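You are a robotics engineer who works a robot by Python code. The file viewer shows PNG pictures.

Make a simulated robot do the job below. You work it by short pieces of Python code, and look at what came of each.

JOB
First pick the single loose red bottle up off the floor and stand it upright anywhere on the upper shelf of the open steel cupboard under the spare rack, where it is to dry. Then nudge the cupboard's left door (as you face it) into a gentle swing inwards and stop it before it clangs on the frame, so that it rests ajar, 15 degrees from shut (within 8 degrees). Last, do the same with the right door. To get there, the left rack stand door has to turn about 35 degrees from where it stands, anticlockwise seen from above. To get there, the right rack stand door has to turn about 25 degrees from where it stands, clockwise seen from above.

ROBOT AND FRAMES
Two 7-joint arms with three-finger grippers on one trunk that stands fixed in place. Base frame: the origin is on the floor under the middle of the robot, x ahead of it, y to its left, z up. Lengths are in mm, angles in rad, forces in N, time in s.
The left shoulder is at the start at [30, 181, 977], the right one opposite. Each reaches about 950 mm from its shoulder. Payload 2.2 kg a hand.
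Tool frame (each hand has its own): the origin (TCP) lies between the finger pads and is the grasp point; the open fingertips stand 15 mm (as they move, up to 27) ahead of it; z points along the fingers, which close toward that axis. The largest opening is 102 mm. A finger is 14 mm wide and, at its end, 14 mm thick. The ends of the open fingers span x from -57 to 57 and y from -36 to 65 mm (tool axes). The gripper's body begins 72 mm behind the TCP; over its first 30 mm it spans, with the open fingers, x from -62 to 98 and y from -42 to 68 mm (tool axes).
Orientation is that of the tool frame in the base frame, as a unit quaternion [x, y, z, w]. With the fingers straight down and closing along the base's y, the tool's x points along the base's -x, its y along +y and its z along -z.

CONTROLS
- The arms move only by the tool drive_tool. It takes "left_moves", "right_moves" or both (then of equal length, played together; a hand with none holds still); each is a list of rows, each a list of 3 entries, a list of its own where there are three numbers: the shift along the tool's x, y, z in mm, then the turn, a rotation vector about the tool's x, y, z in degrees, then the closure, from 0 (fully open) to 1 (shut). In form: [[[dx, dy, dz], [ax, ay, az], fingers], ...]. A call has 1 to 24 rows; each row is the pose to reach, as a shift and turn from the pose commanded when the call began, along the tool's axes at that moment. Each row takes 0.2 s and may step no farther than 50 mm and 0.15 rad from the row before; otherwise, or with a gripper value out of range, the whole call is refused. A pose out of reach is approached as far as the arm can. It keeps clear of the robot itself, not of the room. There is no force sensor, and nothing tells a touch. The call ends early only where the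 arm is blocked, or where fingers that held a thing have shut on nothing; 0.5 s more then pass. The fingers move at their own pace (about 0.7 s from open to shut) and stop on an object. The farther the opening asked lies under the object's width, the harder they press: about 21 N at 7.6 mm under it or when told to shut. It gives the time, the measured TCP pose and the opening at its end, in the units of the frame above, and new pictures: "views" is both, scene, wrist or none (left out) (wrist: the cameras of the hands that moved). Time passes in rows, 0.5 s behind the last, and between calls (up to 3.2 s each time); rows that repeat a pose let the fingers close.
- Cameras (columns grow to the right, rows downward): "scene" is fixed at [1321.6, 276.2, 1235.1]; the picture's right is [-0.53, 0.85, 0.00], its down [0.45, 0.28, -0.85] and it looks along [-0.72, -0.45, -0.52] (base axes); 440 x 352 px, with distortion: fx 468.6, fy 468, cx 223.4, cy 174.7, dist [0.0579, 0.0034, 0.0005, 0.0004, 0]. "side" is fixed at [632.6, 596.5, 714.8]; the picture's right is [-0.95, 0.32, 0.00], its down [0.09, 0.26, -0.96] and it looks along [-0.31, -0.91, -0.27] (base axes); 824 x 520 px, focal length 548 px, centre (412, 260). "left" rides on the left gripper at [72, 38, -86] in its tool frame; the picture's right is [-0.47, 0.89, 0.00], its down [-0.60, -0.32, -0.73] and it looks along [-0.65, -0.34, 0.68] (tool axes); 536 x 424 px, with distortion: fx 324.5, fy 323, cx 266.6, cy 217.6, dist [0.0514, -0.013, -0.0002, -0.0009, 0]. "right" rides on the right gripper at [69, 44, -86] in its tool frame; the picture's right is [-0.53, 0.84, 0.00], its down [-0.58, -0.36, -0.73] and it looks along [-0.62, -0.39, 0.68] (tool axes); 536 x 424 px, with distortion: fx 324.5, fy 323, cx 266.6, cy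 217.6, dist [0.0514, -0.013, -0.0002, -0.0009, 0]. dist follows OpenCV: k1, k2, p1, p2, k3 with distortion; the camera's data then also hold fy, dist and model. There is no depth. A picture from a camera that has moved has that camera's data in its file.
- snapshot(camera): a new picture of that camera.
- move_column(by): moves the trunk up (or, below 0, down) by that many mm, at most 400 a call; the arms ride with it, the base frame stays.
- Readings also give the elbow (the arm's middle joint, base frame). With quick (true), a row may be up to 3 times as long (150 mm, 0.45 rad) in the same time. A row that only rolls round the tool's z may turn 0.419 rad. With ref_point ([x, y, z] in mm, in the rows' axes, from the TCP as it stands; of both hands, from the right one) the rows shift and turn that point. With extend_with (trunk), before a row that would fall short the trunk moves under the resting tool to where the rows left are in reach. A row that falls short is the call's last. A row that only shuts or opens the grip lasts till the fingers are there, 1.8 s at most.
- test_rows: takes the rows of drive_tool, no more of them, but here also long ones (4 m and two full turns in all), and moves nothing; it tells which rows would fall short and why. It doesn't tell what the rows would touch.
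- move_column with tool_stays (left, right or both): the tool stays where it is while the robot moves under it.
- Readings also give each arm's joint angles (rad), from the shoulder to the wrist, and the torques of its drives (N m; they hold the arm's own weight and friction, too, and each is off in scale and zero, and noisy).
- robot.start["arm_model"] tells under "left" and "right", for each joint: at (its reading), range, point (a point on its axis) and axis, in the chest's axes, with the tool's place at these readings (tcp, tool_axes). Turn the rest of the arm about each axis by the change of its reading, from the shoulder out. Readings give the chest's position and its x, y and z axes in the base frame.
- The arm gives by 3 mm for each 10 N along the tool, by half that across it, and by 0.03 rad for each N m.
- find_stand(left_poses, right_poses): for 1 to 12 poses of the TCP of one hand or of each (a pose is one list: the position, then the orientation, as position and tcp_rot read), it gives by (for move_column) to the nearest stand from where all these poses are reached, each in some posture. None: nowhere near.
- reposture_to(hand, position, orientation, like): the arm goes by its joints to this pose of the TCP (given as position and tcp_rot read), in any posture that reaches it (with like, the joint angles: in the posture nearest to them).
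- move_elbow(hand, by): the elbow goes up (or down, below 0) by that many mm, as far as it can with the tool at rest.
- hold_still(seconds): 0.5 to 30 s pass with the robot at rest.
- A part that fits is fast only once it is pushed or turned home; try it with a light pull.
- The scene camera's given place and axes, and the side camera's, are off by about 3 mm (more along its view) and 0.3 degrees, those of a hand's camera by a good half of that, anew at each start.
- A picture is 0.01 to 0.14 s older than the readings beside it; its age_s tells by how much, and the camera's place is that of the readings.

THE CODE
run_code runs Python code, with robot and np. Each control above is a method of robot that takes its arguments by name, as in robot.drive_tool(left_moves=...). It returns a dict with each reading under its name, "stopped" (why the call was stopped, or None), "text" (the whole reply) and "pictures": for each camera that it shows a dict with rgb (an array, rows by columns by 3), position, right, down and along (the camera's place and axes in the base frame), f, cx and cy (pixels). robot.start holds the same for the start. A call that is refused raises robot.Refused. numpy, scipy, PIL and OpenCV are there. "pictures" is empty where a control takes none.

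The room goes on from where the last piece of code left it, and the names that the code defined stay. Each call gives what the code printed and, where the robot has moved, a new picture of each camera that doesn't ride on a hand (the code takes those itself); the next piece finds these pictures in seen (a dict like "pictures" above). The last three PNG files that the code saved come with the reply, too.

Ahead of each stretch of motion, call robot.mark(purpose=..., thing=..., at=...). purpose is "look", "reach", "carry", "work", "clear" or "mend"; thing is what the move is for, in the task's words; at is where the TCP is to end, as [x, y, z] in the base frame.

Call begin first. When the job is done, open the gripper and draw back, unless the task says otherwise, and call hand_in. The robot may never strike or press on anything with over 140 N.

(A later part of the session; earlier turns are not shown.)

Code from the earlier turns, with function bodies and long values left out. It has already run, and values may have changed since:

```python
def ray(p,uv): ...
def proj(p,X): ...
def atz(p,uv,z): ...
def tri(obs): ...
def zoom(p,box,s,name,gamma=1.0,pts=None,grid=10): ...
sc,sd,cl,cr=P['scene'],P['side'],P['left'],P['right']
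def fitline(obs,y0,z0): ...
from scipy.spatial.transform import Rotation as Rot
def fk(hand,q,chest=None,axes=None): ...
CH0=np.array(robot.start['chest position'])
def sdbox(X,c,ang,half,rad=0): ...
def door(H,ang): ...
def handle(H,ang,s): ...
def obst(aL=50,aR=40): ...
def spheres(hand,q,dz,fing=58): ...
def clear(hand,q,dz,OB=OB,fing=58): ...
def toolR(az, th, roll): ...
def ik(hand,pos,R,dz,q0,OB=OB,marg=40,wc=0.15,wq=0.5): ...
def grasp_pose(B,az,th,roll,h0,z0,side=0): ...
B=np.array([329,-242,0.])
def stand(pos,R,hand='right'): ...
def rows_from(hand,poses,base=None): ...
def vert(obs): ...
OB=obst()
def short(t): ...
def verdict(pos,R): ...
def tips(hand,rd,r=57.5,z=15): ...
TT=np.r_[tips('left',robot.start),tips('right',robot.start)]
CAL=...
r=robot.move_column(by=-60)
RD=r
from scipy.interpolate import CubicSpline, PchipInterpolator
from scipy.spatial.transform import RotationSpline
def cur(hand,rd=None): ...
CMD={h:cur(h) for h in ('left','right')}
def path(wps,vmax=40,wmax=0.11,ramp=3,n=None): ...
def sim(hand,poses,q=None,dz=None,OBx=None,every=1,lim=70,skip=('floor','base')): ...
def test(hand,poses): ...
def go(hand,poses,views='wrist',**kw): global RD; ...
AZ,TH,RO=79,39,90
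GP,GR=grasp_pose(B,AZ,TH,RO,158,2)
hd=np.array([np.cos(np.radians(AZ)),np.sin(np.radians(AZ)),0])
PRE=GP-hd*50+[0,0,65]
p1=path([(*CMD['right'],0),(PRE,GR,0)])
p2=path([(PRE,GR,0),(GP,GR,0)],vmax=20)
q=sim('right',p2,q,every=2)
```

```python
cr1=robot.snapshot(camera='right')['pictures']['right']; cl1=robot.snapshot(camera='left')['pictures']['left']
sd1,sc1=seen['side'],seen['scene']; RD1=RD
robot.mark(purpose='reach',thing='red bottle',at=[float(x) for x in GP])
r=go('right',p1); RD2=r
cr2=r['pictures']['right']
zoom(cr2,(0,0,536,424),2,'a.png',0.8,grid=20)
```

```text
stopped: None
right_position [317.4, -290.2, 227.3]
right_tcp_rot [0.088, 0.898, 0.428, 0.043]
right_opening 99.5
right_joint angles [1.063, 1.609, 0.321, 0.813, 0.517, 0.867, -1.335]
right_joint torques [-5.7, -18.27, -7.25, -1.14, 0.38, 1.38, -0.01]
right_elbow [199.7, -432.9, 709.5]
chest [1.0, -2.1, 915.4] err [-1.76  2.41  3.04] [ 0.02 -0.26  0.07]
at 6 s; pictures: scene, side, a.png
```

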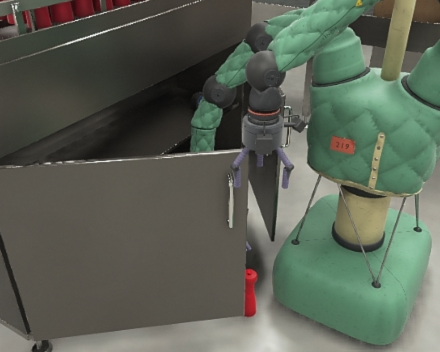

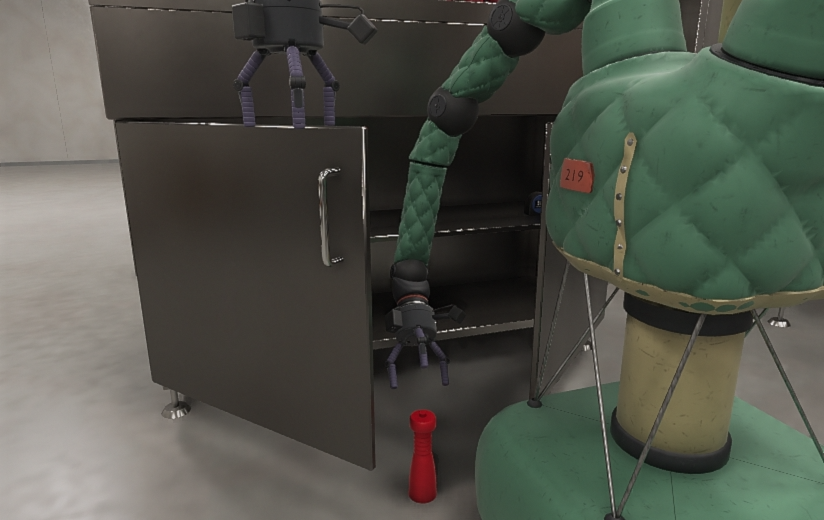

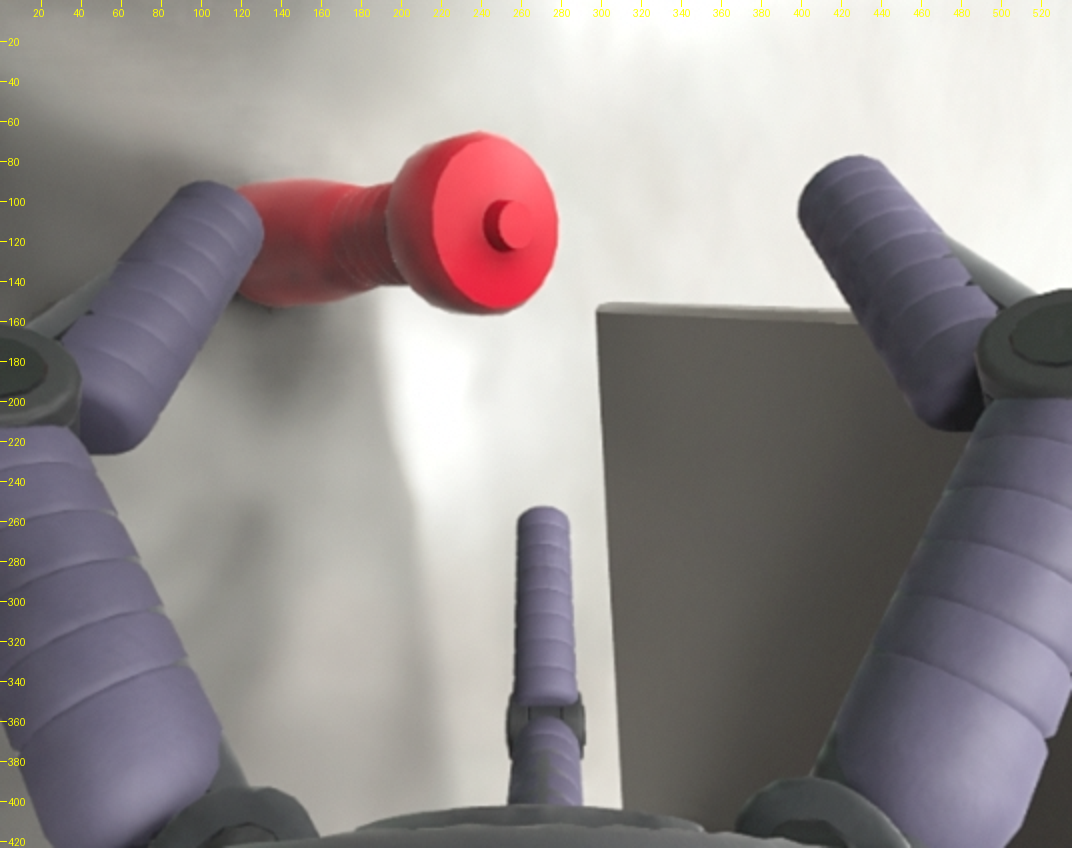

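```python
sd2,sc2=seen['side'],seen['scene']
T2=tips('right',RD2); print(proj(sd2,T2),proj(sc2,T2),proj(cr2,T2))
zoom(sd2,(375,330,470,440),9,'a.png',0.6,pts=proj(sd2,T2))
zoom(cr2,(170,50,310,175),7,'b.png',1.0)
print(tri([(cr2,(256.5,111.5)),(sd2,(422.3+2,412+.5))]),tri([(cr2,(256.5,111.5)),(sd2,(422.3+2,412+.5)),(sc,(248.9+.4,271.6+2.4))]))
```

```text
[[424.68 367.75]
 [445.7  385.  ]
 [394.35 388.17]] [[249.92 252.34]
 [246.51 253.11]
 [226.18 268.29]] [[412.97  92.04]
 [110.07 102.48]
 [268.53 253.86]]
(array([ 329.91, -239.76,  175.42]), [1.8, 1.8]) (array([ 329.86, -240.31,  175.51]), [1.6, 2.1, 0.7])
at 6 s; pictures: a.png, b.png
```

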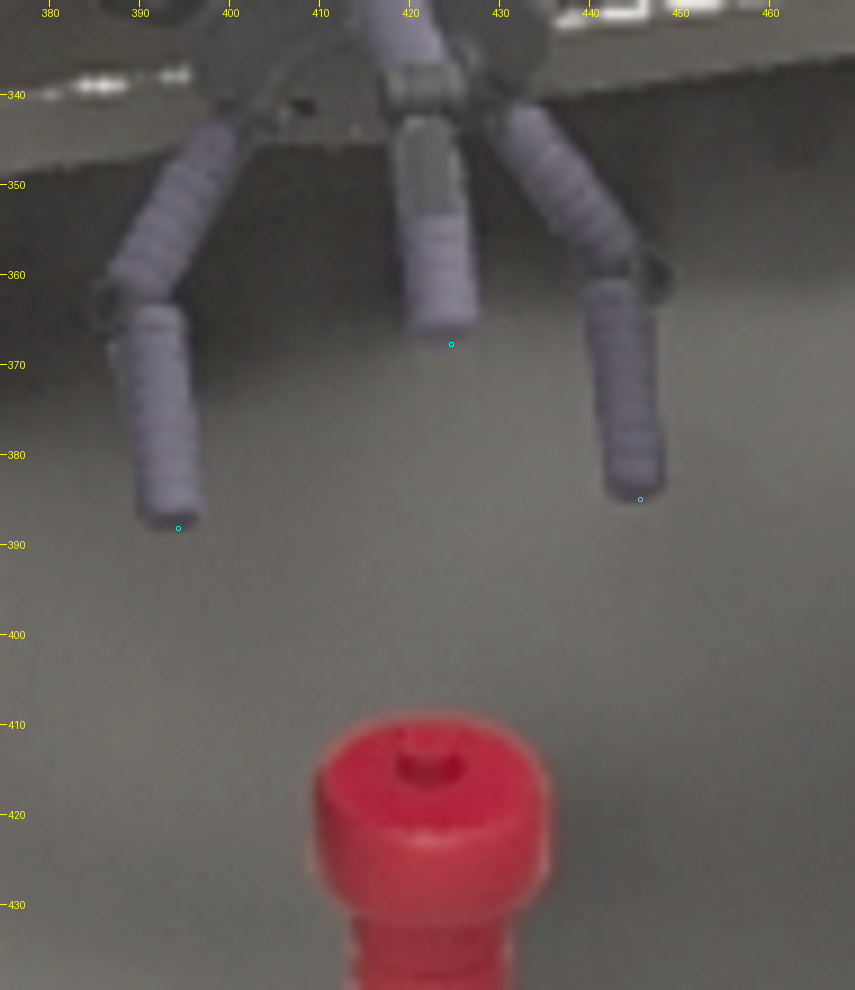

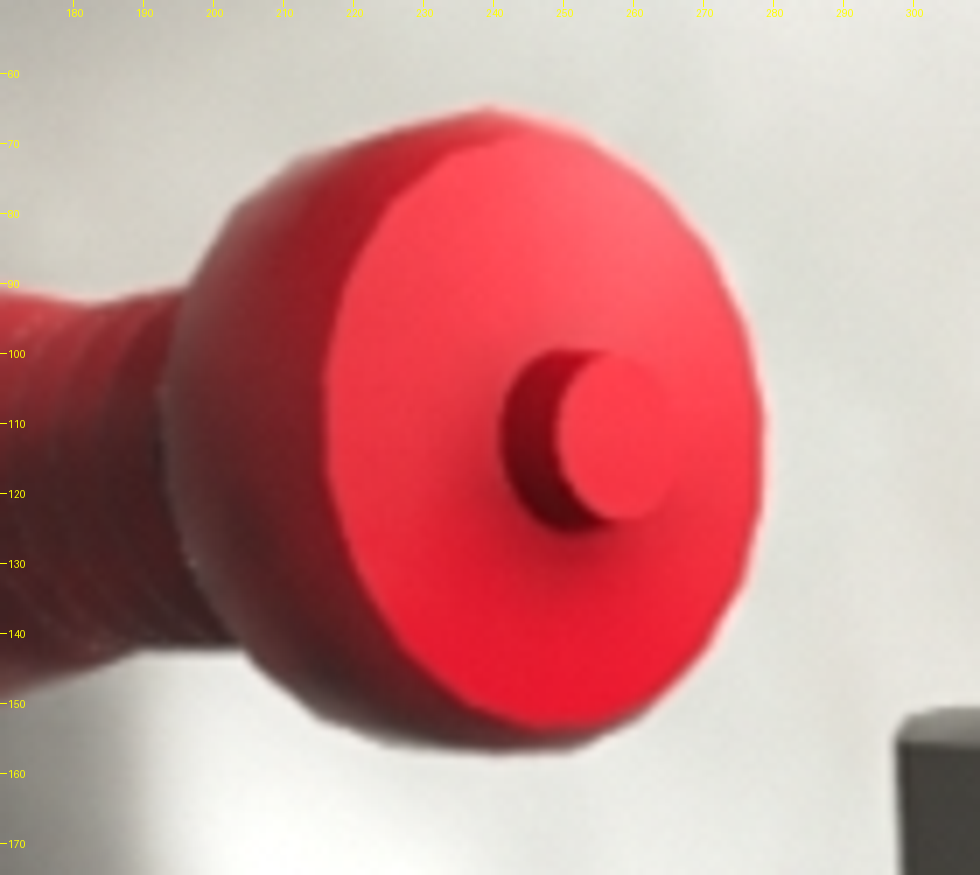

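```python
CAL['side']+=[(T2[i],uv) for i,uv in enumerate([(423.8,366.8),(445.1,384.2),(393.3,387.3)])]
def off(p,du,dv):
    q=dict(p); q['cx']=p['cx']-du; q['cy']=p['cy']-dv; return q
w2=off(cr2,-3,-3); s2=off(sd2,0.9,0.8); c2=off(sc2,0.4,2.2)
X,e=tri([(w2,(257.5,111.8)),(s2,(422.3,412)),(c2,(248.9,271.6))]); print(X,e)
def ring(c,z,r,n=24): 
    a=np.linspace(0,2*np.pi,n,endpoint=False); return np.c_[c[0]+r*np.cos(a),c[1]+r*np.sin(a),np.full(n,z)]
M=np.r_[ring(X,X[2],6,8),ring(X,X[2]-8,22),ring(X,X[2]-29,23.5)]
zoom(w2,(170,50,310,175),6,'b.png',1.0,pts=proj(w2,M))
zoom(s2,(395,400,450,510),8,'a.png',0.7,pts=proj(s2,np.r_[M,ring(X,0,26)]))
```

```text
[ 329.87 -240.37  175.13] [0.4, 1.2, 1.2]
at 6 s; pictures: b.png, a.png
```

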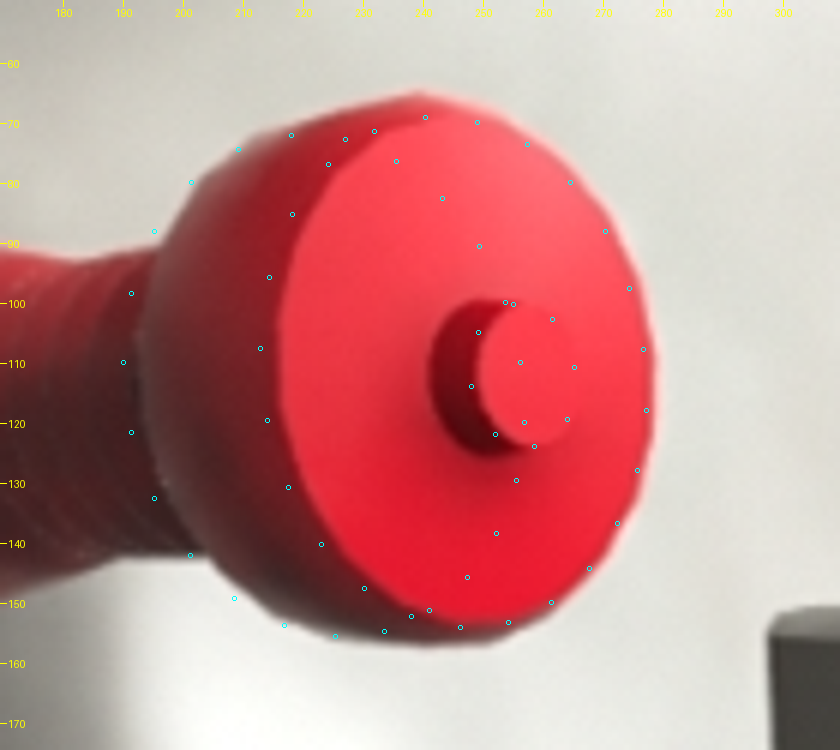

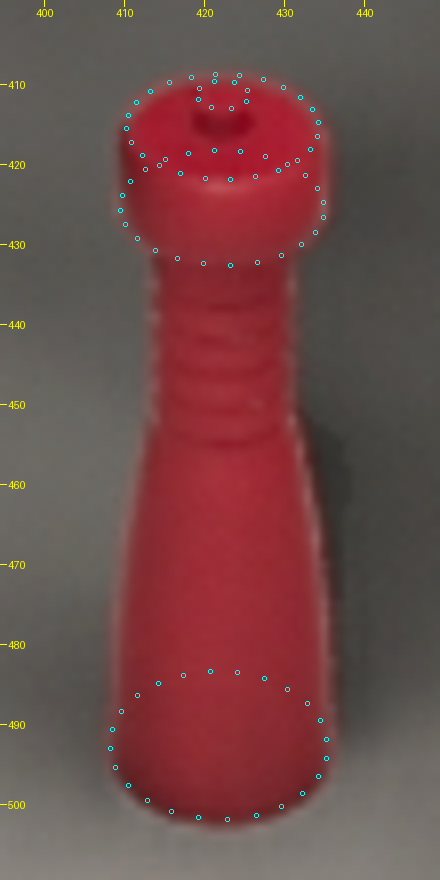

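```python
B=np.array([329.5,-240.4,0]); CMD['right']=cur('right')
for th in (36,37,38,39):
  for az in (76,78,80):
    GP,GR=grasp_pose(B,az,th,RO,155.5,0)
    p2=path([(*CMD['right'],0),(GP,GR,0)],vmax=20)
    print(th,az,test('right',p2)[:110]); q=sim('right',p2[-1:])
```

```text
36 76 row 7 (row 7: joint 2 at its end; short by 4.0 mm and 0.0 rad; no clear posture reaches the last pose from her
0 [ 330. -240.  156.] [ 1.04  2.04  0.22  0.31  0.53  1.04 -1.22] 2.6 {'Ldoor': (61, 'fing'), 'Rdoor': (7, 'u2'), 'Rh': (66, 'u2')}
36 78 row 7 (row 7: joint 2 at its end; short by 7.0 mm and 0.0 rad; no clear posture reaches the last pose from her
0 [ 330. -240.  156.] [ 1.03  2.04  0.22  0.31  0.5   1.05 -1.22] 4.2 {'Ldoor': (60, 'fing'), 'Rdoor': (9, 'u2'), 'Rh': (68, 'u2')}
36 80 row 6, 7 (row 6: joint 2 at its end; short by 5.0 mm and 0.0 rad; no clear posture reaches the last pose from 
0 [ 330. -240.  156.] [ 1.03  2.04  0.21  0.31  0.48  1.06 -1.22] 5.7 {'Ldoor': (58, 'fing'), 'Rdoor': (10, 'u2')}
37 76 every row is in reach
0 [ 330. -240.  156.] [ 1.04  2.04  0.22  0.32  0.53  1.03 -1.22] 0.4 {'Ldoor': (61, 'fing'), 'Rdoor': (8, 'u2'), 'Rh': (67, 'u2')}
37 78 every row is in reach
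0 [ 330. -240.  156.] [ 1.03  2.04  0.22  0.31  0.5   1.04 -1.21] 1.9 {'Ldoor': (60, 'fing'), 'Rdoor': (9, 'u2'), 'Rh': (69, 'u2')}
37 80 row 7 (row 7: joint 2 at its end; short by 6.0 mm and 0.0 rad; no clear posture reaches the last pose from her
0 [ 330. -240.  156.] [ 1.02  2.04  0.21  0.31  0.47  1.05 -1.21] 3.5 {'Ldoor': (58, 'fing'), 'Rdoor': (11, 'u2')}
38 76 every row is in reach
0 [ 330. -240.  156.] [ 1.04  2.03  0.11  0.5   0.54  0.95 -1.25] 0.0 {'Ldoor': (61, 'fing'), 'Rdoor': (16, 'u2')}
38 78 every row is in reach
0 [ 330. -240.  156.] [ 1.03  2.04  0.16  0.4   0.5   1.   -1.23] 0.0 {'Ldoor': (60, 'fing'), 'Rdoor': (13, 'u2')}
38 80 every row is in reach
0 [ 330. -240.  156.] [ 1.02  2.04  0.21  0.31  0.47  1.04 -1.21] 1.3 {'Ldoor': (58, 'fing'), 'Rdoor': (12, 'u2')}
39 76 every row is in reach
0 [ 330. -240.  156.] [ 1.03  2.    0.14  0.52  0.55  0.92 -1.26] 0.0 {'Ldoor': (62, 'fing'), 'Rdoor': (22, 'u2')}
39 78 every row is in reach
0 [ 330. -240.  156.] [ 1.02  2.02  0.12  0.51  0.51  0.94 -1.25] 0.0 {'Ldoor': (60, 'fing'), 'Rdoor': (20, 'u2')}
39 80 every row is in reach
0 [ 330. -240.  156.] [ 1.01  2.04  0.12  0.46  0.48  0.97 -1.23] 0.0 {'Ldoor': (59, 'fing'), 'Rdoor': (18, 'u2')}
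at 6 s; pictures: scene, side
```

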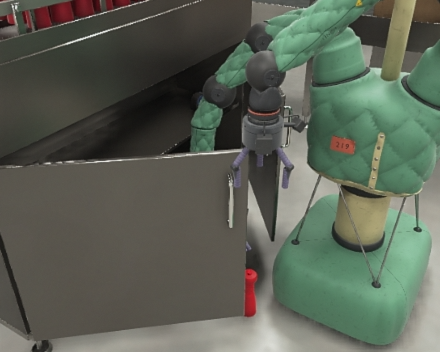

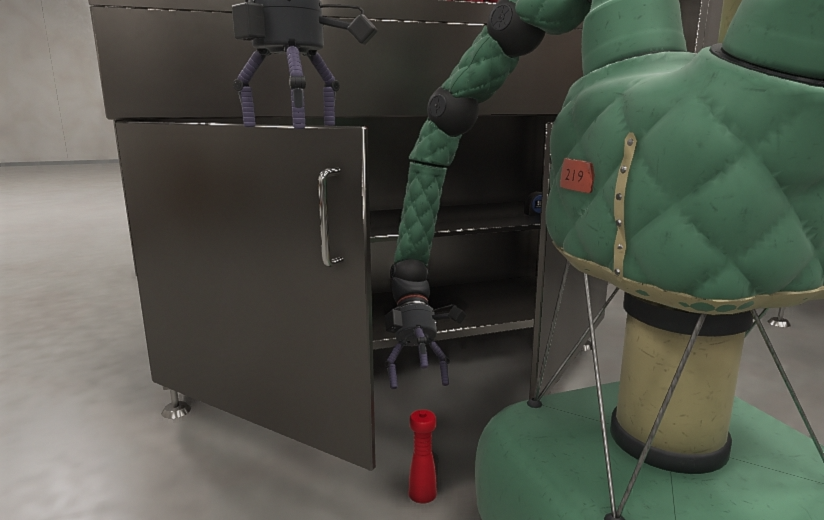

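```python
AZ,TH=77,38.5
GP,GR=grasp_pose(B,AZ,TH,RO,155.5,0)
p2=path([(*CMD['right'],0),(GP,GR,0.15)],vmax=20)
print(test('right',p2))
robot.mark(purpose='reach',thing='red bottle',at=[float(x) for x in GP])
r=go('right',p2); RD3=r
cr3=r['pictures']['right']; w3=off(cr3,-3,-3)
zoom(w3,(0,0,536,424),2,'a.png',0.8,grid=20,pts=proj(w3,M))
```

```text
every row is in reach
stopped: None
right_position [333.2, -242.2, 154.2]
right_tcp_rot [0.098, 0.896, 0.431, 0.047]
right_opening 85.0
right_joint angles [1.023, 2.025, 0.127, 0.478, 0.52, 0.958, -1.239]
right_joint torques [-4.93, -14.71, -7.5, -2.91, 0.54, 1.38, 0.01]
right_elbow [185.6, -352.7, 626.3]
chest [1.0, -1.8, 915.4] err [ 3.7 -1.8 -1.3] [ 0.12  0.42 -0.31]
at 8 s; pictures: scene, side, a.png
```

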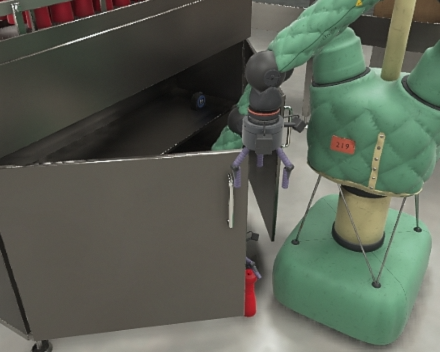

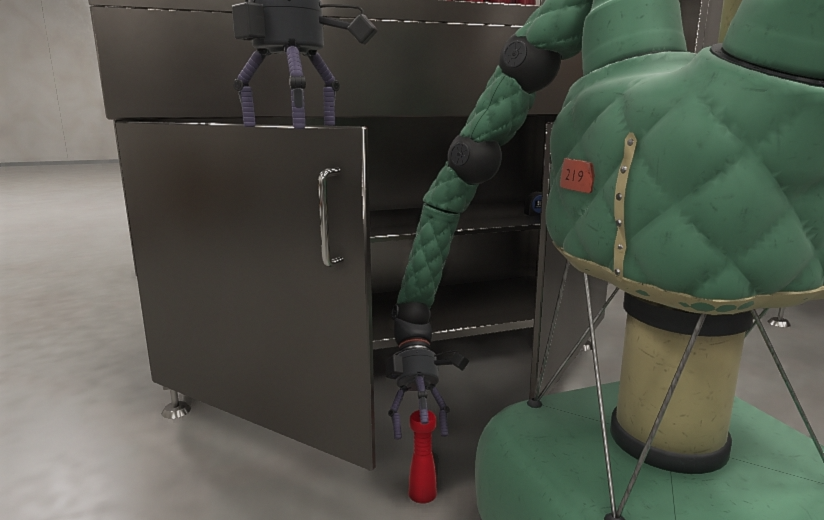

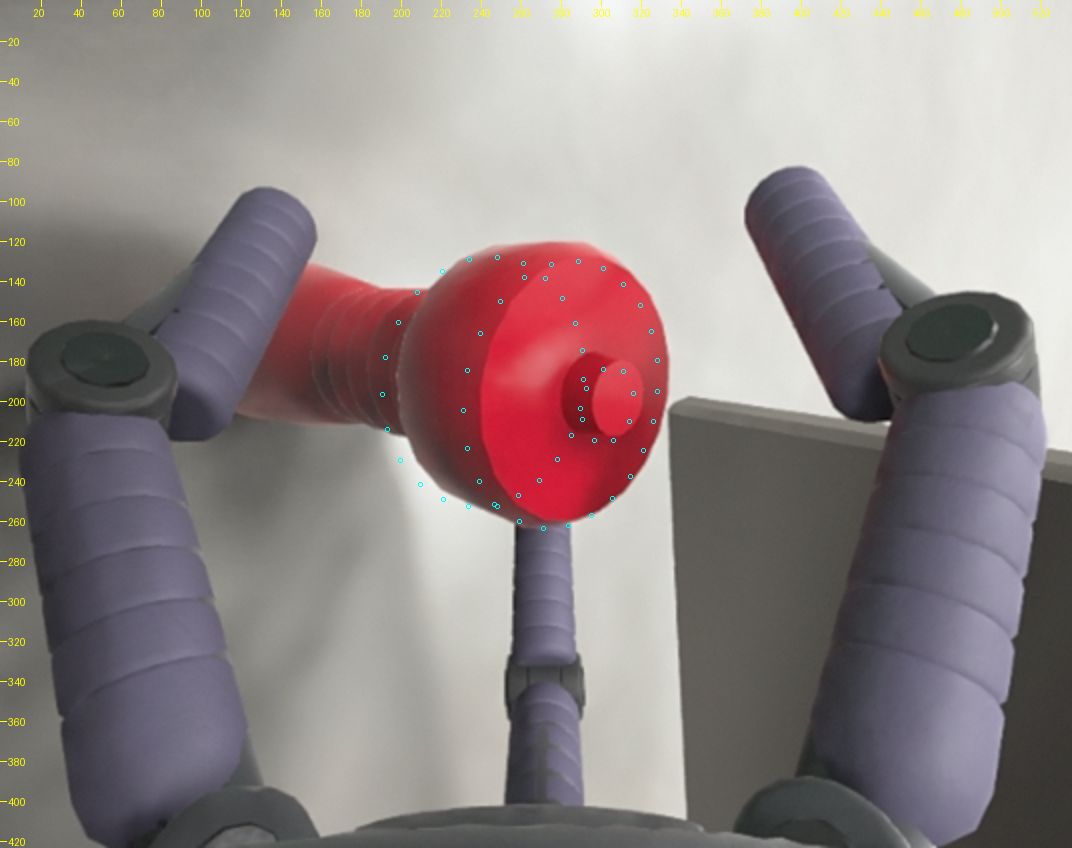

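```python
print(tri([(w2,(257.5,111.8)),(s2,(422.3,412)),(w3,(308,198))]))
CMD['right']=cur('right'); p0,R0=CMD['right']
tg=np.array([329.5,-240.2,155.8])
p3=[(p0+(tg-p0)*0.6,R0,0.25),(tg,R0,0.35),(tg,R0,0.47),(tg,R0,0.56),(tg,R0,1.0)]
t=test('right',p3); print(t)
if t.startswith('every'):
    robot.mark(purpose='reach',thing='red bottle',at=[float(x) for x in tg])
    r=go('right',p3); RD4=r
    cr4=r['pictures']['right']; w4=off(cr4,-3,-3)
    zoom(w4,(0,0,536,424),2,'a.png',0.8,grid=20,pts=proj(w4,M))
    s4=robot.snapshot(camera='side')['pictures']['side']
    zoom(s4,(375,370,470,510),7,'b.png',0.6)
```

```text
(array([ 330.6 , -238.92,  174.76]), [0.7, 0.1, 0.7])
every row is in reach
stopped: None
right_position [329.5, -239.6, 156.5]
right_tcp_rot [0.099, 0.894, 0.435, 0.047]
right_opening 46.8
right_joint angles [1.03, 2.011, 0.141, 0.492, 0.525, 0.958, -1.251]
right_joint torques [-5.47, -14.88, -7.34, -2.64, 0.31, 1.4, 0.03]
right_elbow [186.1, -352.3, 626.6]
chest [1.0, -1.8, 915.3] err [0.  0.6 0.7] [-0.5  -0.02  0.15]
at 10 s; pictures: scene, side, a.png, b.png
```

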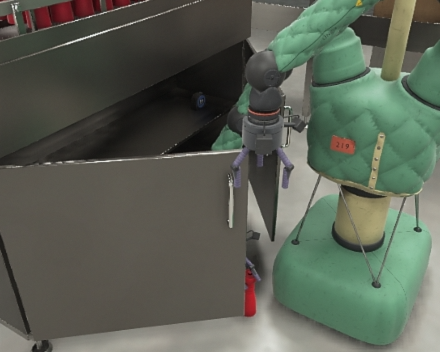

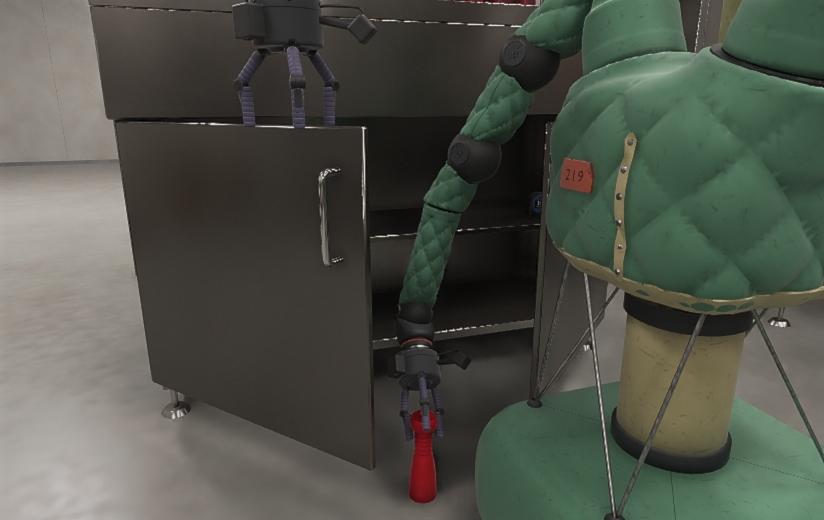

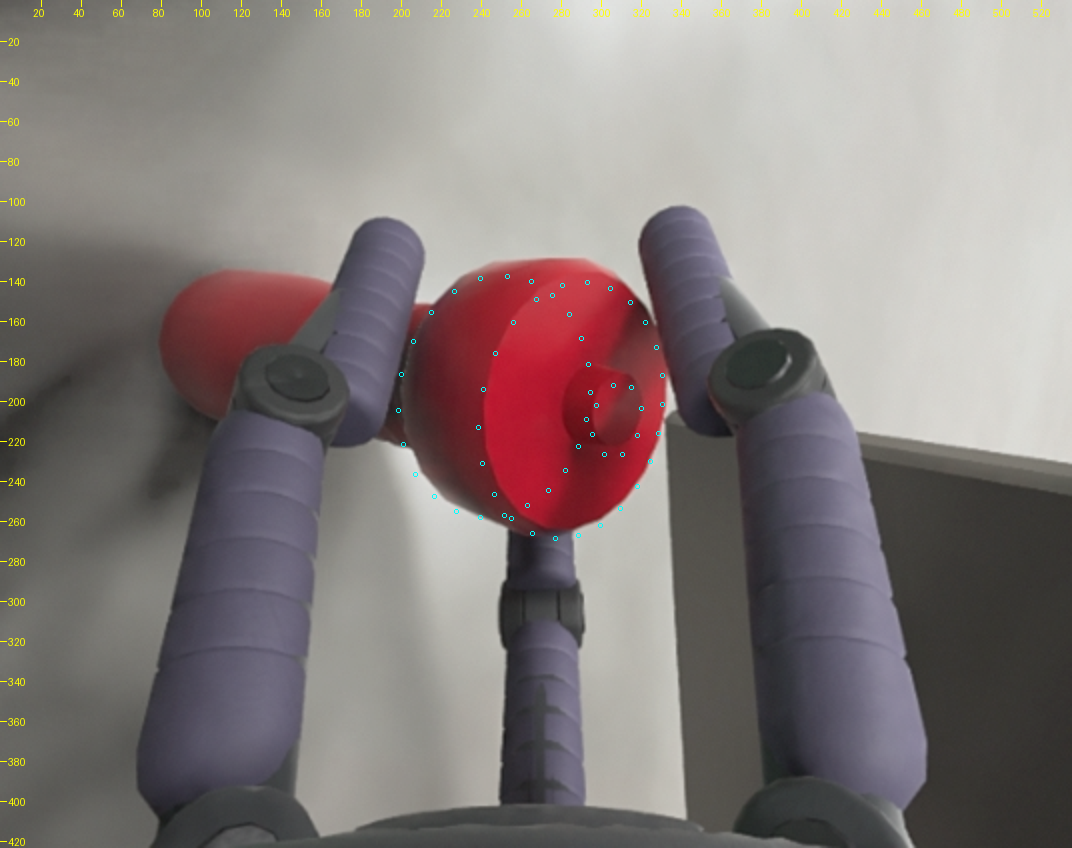

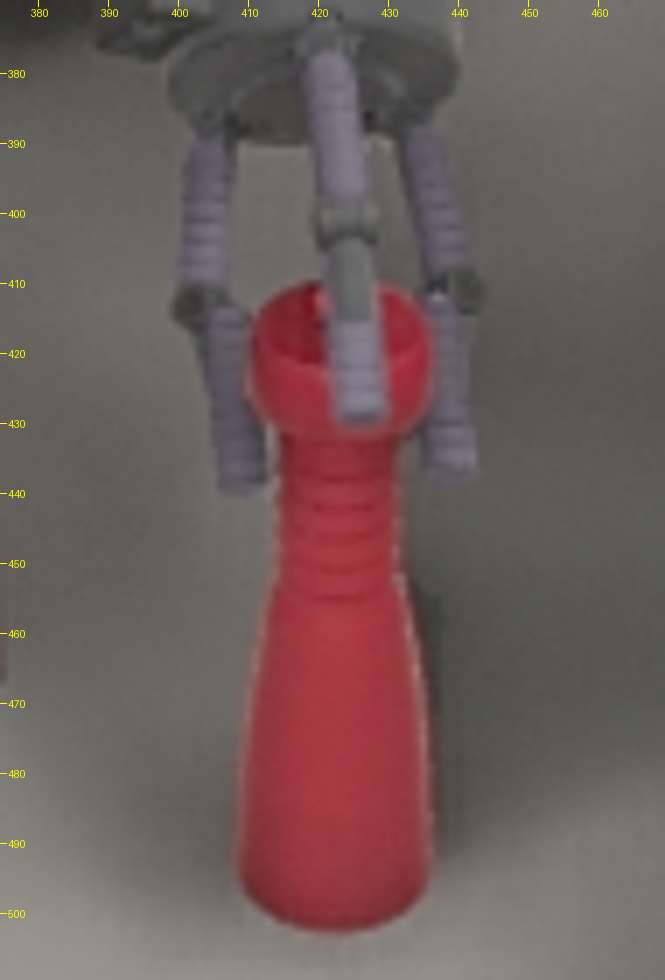

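```python
CMD['right']=cur('right'); p0,R0=CMD['right']
UPt=R0.T@np.array([0,0,1.]); print('up in tool',UPt,np.degrees(np.arcsin(-UPt[2])))
def W(w,az,th=38,g=1):
    R=toolR(az,th,RO); return (np.array(w,float)+228*R[:,2],R,g)
c1=path([(p0,R0,1),W((296,-430,390),82),W((312,-455,510),115),W((315,-460,600),150),W((300,-460,655),180)],vmax=36,wmax=0.125)
q=sim('right',c1,every=2); print(len(c1),test('right',c1))
c2=path([c1[-1],W((260,-455,705),225),W((200,-455,718),270)],vmax=36,wmax=0.125)
q=sim('right',c2,q,every=2)
c3=path([c2[-1],(np.array([200,-755,557.]),toolR(270,38,RO),1)],vmax=25)
q=sim('right',c3,q,every=2)
print(len(c2),test('right',c1[2::3]+c2[1::2]+c3[1::2]+c3[-1:]))
for x in (150,200,250): print(x,proj(sd,[x,-755,400]),proj(sc,[x,-755,400]))
```

```text
up in tool [ 0.    0.79 -0.62] 38.12012499212742
0 [ 329. -241.  166.] [ 1.02  1.95  0.17  0.55  0.53  0.93 -1.26] 0.0 {'Ldoor': (60, 'fing'), 'Rdoor': (31, 'u2')}
2 [ 326. -246.  215.] [ 1.01  1.71  0.24  0.86  0.56  0.83 -1.35] 0.0 {'Ldoor': (65, 'fing')}
4 [ 311. -259.  280.] [ 0.99  1.47  0.31  1.1   0.48  0.79 -1.37] 0.0 {}
6 [ 274. -274.  329.] [ 0.98  1.29  0.37  1.21  0.25  0.82 -1.34] 0.0 {}
8 [ 239. -290.  366.] [ 0.96  1.17  0.42  1.28  0.02  0.87 -1.32] 0.0 {}
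10 [ 208. -314.  403.] [ 0.93  1.05  0.46  1.36 -0.2   0.92 -1.31] 0.0 {}
12 [ 177. -346.  439.] [ 0.92  0.94  0.48  1.44 -0.41  0.97 -1.32] 0.0 {'Rdoor': (56, 'fing')}
14 [ 152. -382.  469.] [ 0.91  0.85  0.49  1.52 -0.62  1.02 -1.35] 0.0 {'Rdoor': (66, 'fing')}
16 [ 133. -422.  495.] [ 0.91  0.78  0.49  1.6  -0.83  1.06 -1.39] 0.0 {}
18 [ 122. -453.  512.] [ 0.91  0.72  0.5   1.64 -0.99  1.08 -1.42] 0.0 {}
19 [ 120. -460.  515.] [ 0.91  0.71  0.5   1.65 -1.02  1.08 -1.43] 0.0 {}
20 every row is in reach
0 [ 120. -467.  518.] [ 0.91  0.7   0.5   1.65 -1.05  1.09 -1.44] 0.0 {}
2 [ 121. -498.  532.] [ 0.91  0.66  0.51  1.68 -1.19  1.11 -1.49] 0.0 {}
4 [ 125. -538.  549.] [ 0.92  0.59  0.53  1.72 -1.4   1.12 -1.55] 0.0 {'apron': (68, 'cam')}
6 [ 130. -570.  561.] [ 0.94  0.51  0.6   1.74 -1.63  1.11 -1.59] 0.0 {'apron': (51, 'cam')}
8 [ 138. -593.  568.] [ 0.98  0.39  0.74  1.72 -1.87  1.09 -1.64] 0.0 {'apron': (45, 'cam')}
10 [ 154. -612.  573.] [ 1.01  0.22  0.98  1.61 -2.1   1.05 -1.72] 0.0 {'apron': (45, 'cam')}
12 [ 177. -626.  577.] [ 1.05  0.07  1.18  1.5  -2.32  0.96 -1.8 ] 0.0 {'apron': (46, 'fing')}
14 [ 196. -634.  578.] [ 1.08 -0.06  1.36  1.38 -2.48  0.87 -1.85] 0.0 {'apron': (41, 'fing')}
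15 [ 200. -635.  578.] [ 1.09 -0.09  1.41  1.35 -2.51  0.85 -1.86] 0.0 {'apron': (41, 'fing')}
0 [ 200. -641.  577.] [ 1.1  -0.08  1.4   1.33 -2.52  0.84 -1.86] 0.0 {'apron': (40, 'fing')}
2 [ 200. -673.  571.] [ 1.13 -0.02  1.39  1.23 -2.53  0.78 -1.89] 0.0 {'apron': (23, 'cam')}
4 [ 200. -717.  564.] [ 1.18  0.08  1.33  1.1  -2.53  0.7  -1.93] 0.0 {'apron': (9, 'cam')}
6 [ 200. -749.  558.] [ 1.2   0.17  1.27  1.02 -2.53  0.64 -1.96] 0.0 {'apron': (12, 'hand')}
7 [ 200. -755.  557.] [ 1.21  0.19  1.26  1.   -2.53  0.63 -1.97] 0.0 {'apron': (9, 'hand')}
16 row 13, 14, 15, 16, 17, 18, 19 (row 13: joint 5 at its end; short by 3.0 mm and 0.611 rad; another posture of the arm reaches the last pose)
150 [[422.21 227.87]] [[153.82 149.31]]
200 [[404.42 229.16]] [[145.11 154.86]]
250 [[386.24 230.48]] [[136.01 160.65]]
at 10 s; pictures: scene, side
```

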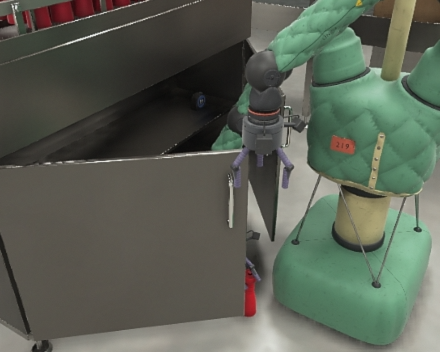

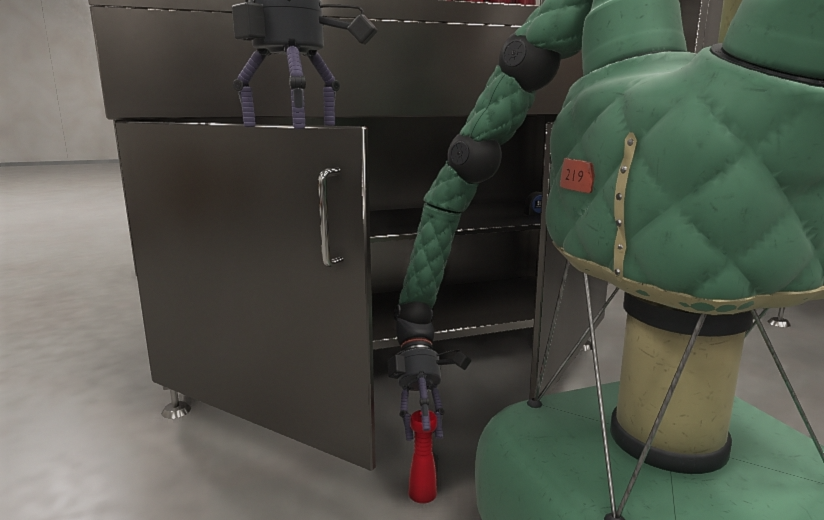

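```python
def rows_from(hand,poses,base=None):
    p0,R0=base if base is not None else CMD[hand]; out=[]; last=np.zeros(3)
    for p,R,g in poses:
        v=Rot.from_matrix(R0.T@R).as_rotvec(degrees=True); a=np.linalg.norm(v)
        if a>1e-6:
            v2=v*(a-360)/a
            if np.linalg.norm(v2-last)<np.linalg.norm(v-last): v=v2
        last=v; out.append([[float(x) for x in R0.T@(p-p0)],[float(x) for x in v],float(g)])
    return out
print(test('right',c1[2::3]+c2[1::2]+c3[1::2]+c3[-1:]))
```

```text
every row is in reach
at 10 s; pictures: scene, side
```

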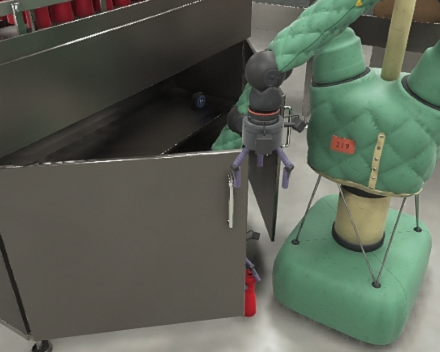

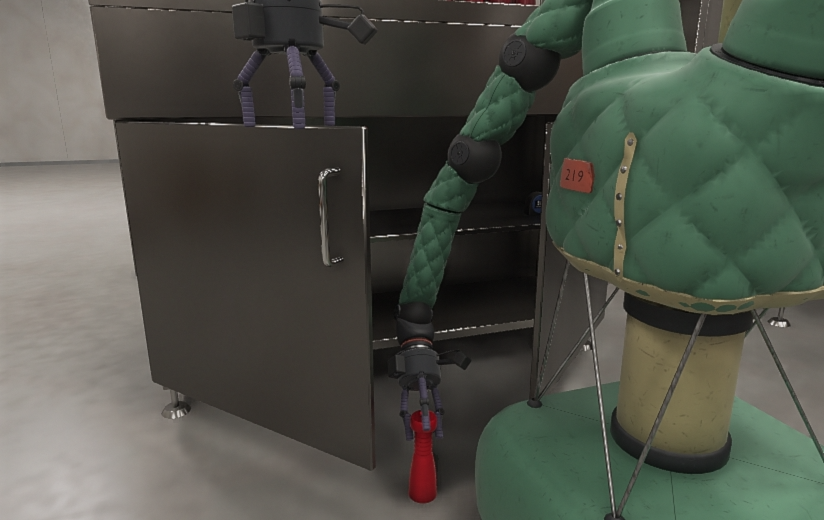

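```python
robot.mark(purpose='carry',thing='red bottle',at=[170,-755,557])
r=go('right',c1); RD5=r
cr5=r['pictures']['right']; w5=off(cr5,-3,-3)
zoom(w5,(0,0,536,424),2,'a.png',0.8,grid=20)
sd5=robot.snapshot(camera='side')['pictures']['side']; sc5=robot.snapshot(camera='scene')['pictures']['scene']
pg,Rg=cur('right',RD4)
BM=(np.r_[ring([329.5,-239.7],0,26),ring([329.5,-239.7],168,21.5,12)]-pg)@Rg
p,R=cur('right')
zoom(sd5,(400,80,540,290),5,'b.png',0.6,pts=proj(off(sd5,1.2,0.7),BM@R.T+p))
```

```text
stopped: None
right_position [115.8, -456.8, 514.8]
right_tcp_rot [-0.636, 0.636, 0.31, -0.31]
right_opening 45.9
right_joint angles [0.92, 0.7, 0.501, 1.679, -1.035, 1.068, -1.408]
right_joint torques [-4.77, -19.56, -10.27, -0.52, 0.2, 1.68, -0.05]
right_elbow [215.7, -471.5, 992.8]
chest [1.0, -2.2, 915.0] err [-4.53  3.2   0.17] [ 0.03  0.   -0.  ]
at 15 s; pictures: scene, side, a.png, b.png
```

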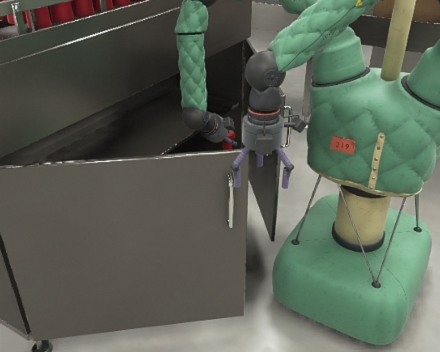

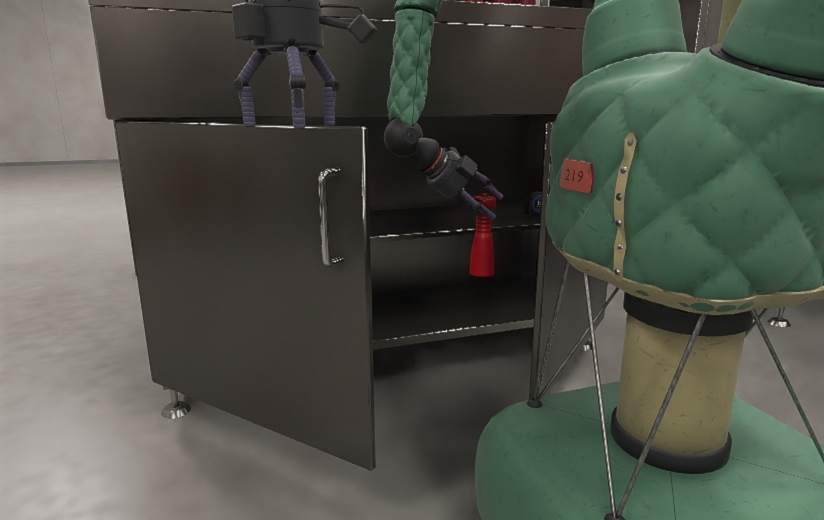

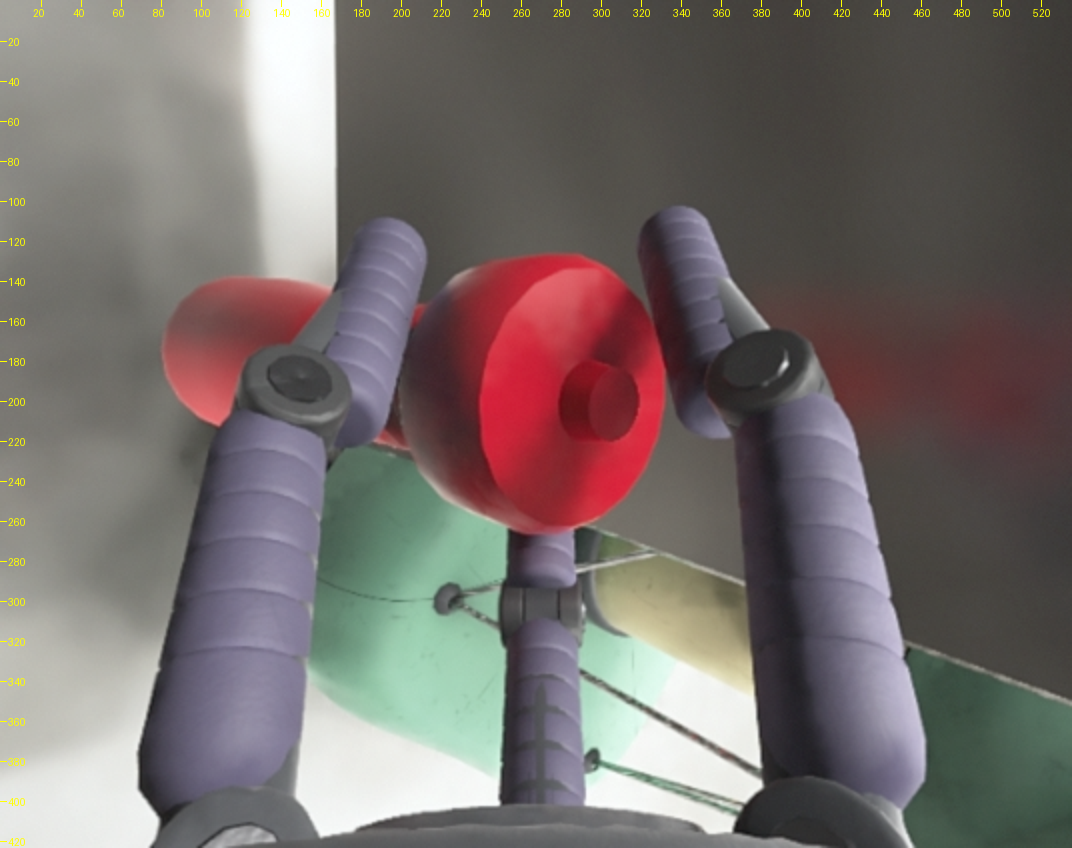

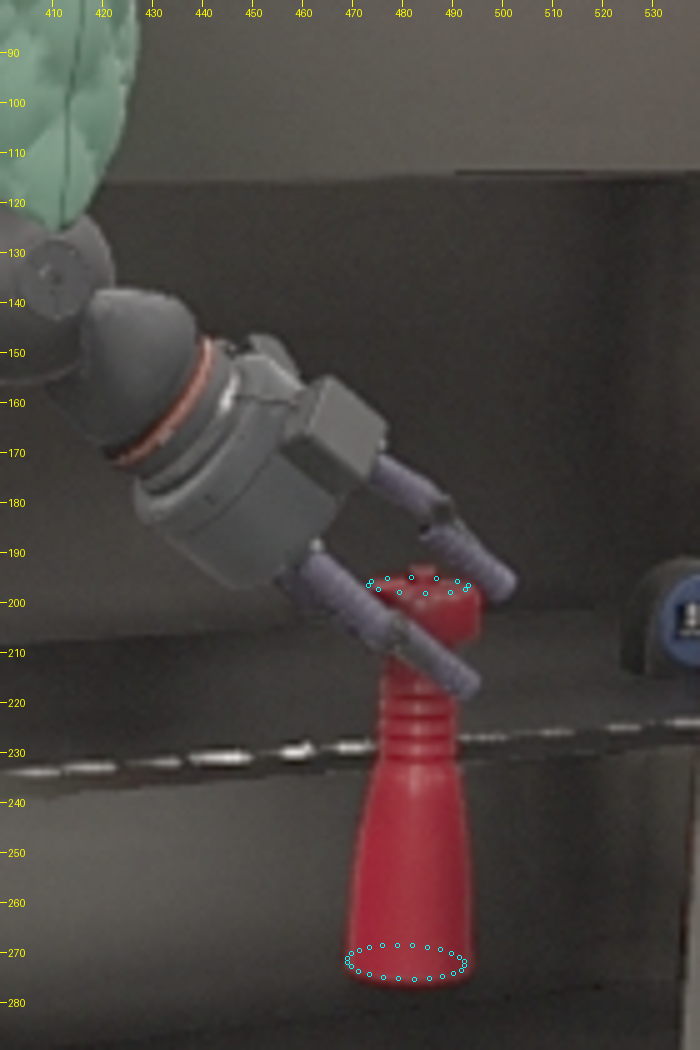

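```python
def aty(p,uv,y):
    o,v=ray(p,uv); return o+v*(y-o[1])/v[1]
s5=off(sd5,0.6,0.2); p,R=cur('right')
print('body corner',aty(s5,(450,150.5),p[1])-p,'cam top',aty(s5,(451.5,146.3),p[1]-72)-p,'ring',aty(s5,(441,147),p[1])-p,'link',aty(s5,(435,139.5),p[1])-p,aty(s5,(424,137),p[1])-p,'ball',aty(s5,(422.5,135),p[1])-p,'nib',aty(s5,(484,192.7),p[1])-p,'base',aty(s5,(482,276.7),p[1]+24)-p)
CMD['right']=cur('right')
c2=path([(p,R,1),W((245,-448,695),225),W((170,-445,712),270)],vmax=36,wmax=0.125)
q=sim('right',c2,every=3); t=test('right',c2); print(t)
if t.startswith('every'):
    r=go('right',c2); RD6=r
    cr6=r['pictures']['right']; w6=off(cr6,-3,-3)
    zoom(w6,(0,0,536,424),2,'a.png',0.8,grid=20)
```

```text
body corner [ 80.01   0.   111.4 ] cam top [ 46.81 -72.   114.27] ring [ 99.85   0.   118.87] link [113.04   0.   133.99] [136.6    0.   139.31] ball [139.8    0.   143.26] nib [-0.05  0.   20.97] base [   9.26   24.   -158.49]
0 [ 116. -463.  517.] [ 0.92  0.7   0.5   1.67 -1.06  1.08 -1.42] 0.0 {}
3 [ 116. -514.  534.] [ 0.93  0.64  0.52  1.71 -1.32  1.1  -1.49] 0.0 {}
6 [ 117. -563.  551.] [ 0.97  0.52  0.62  1.75 -1.67  1.11 -1.55] 0.0 {'apron': (61, 'cam')}
9 [ 125. -595.  561.] [ 1.03  0.3   0.9   1.68 -2.05  1.08 -1.63] 0.0 {'apron': (55, 'cam')}
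12 [ 151. -617.  569.] [ 1.11  0.03  1.24  1.52 -2.4   0.98 -1.75] 0.0 {'apron': (57, 'fing')}
15 [ 170. -625.  572.] [ 1.16 -0.21  1.56  1.31 -2.59  0.83 -1.83] 0.0 {'apron': (51, 'fing')}
every row is in reach
stopped: None
right_position [170.3, -624.0, 572.7]
right_tcp_rot [0.897, -0.001, -0.001, 0.442]
right_opening 45.9
right_joint angles [1.152, 0.403, 0.63, 1.957, -2.695, 1.129, -1.637]
right_joint torques [-3.39, -17.81, -11.12, -1.27, 0.02, 1.71, 0.04]
right_elbow [133.8, -480.5, 1060.2]
chest [0.6, -2.3, 915.0] err [0.3  0.67 1.07] [-0.46 -0.15  0.05]
at 18 s; pictures: scene, side, a.png
```

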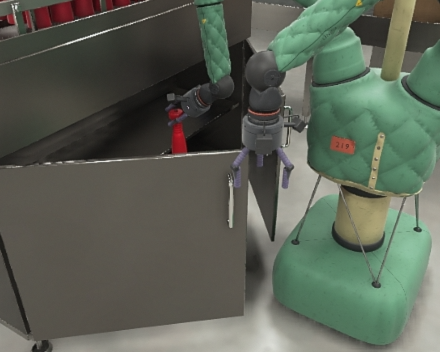

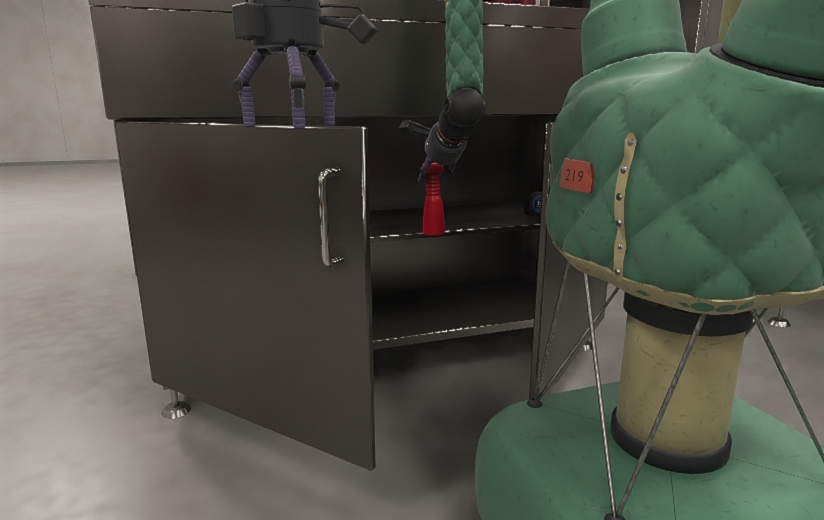

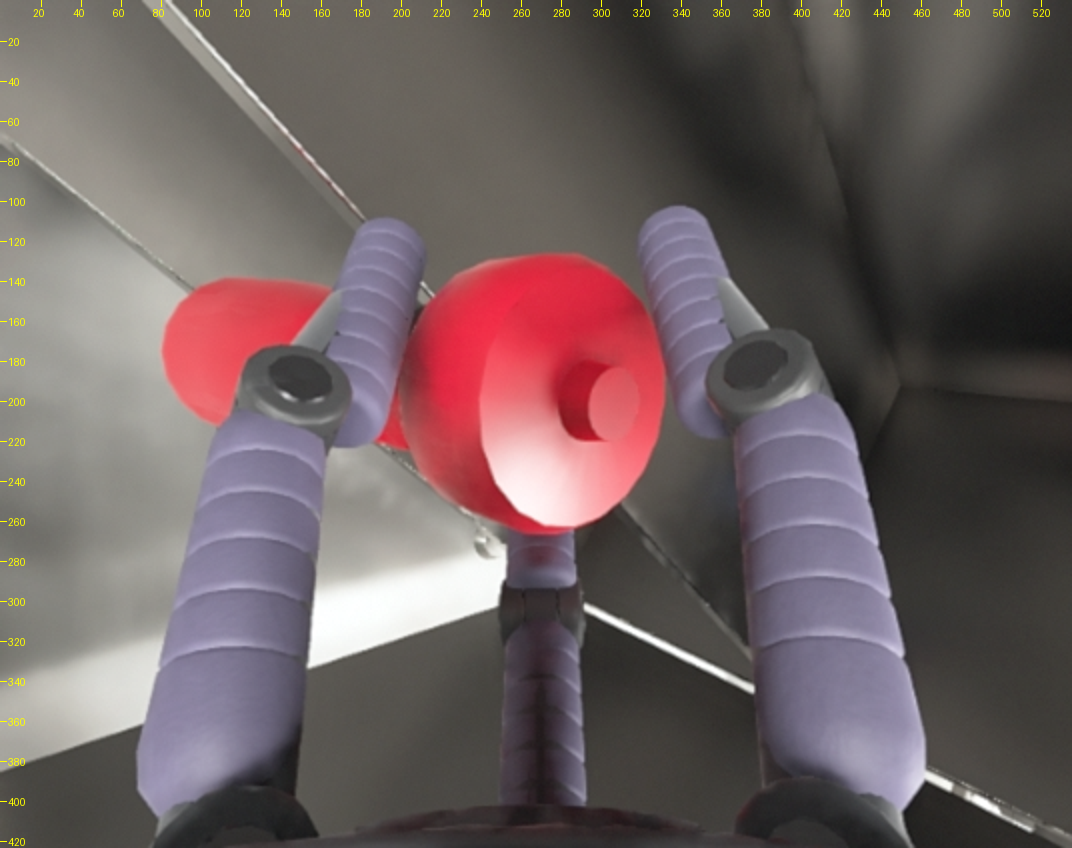

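```python
sd6,sc6=seen['side'],seen['scene']; p,R=cur('right')
zoom(sd6,(385,80,505,250),6,'a.png',0.55,pts=proj(sd6,BM@R.T+p))
zoom(sc6,(140,55,250,165),9,'b.png',0.55,pts=proj(sc6,BM@R.T+p))
zoom(cr6,(0,0,220,160),5,'c.png',0.9)
```

```text
at 18 s; pictures: a.png, b.png, c.png
```

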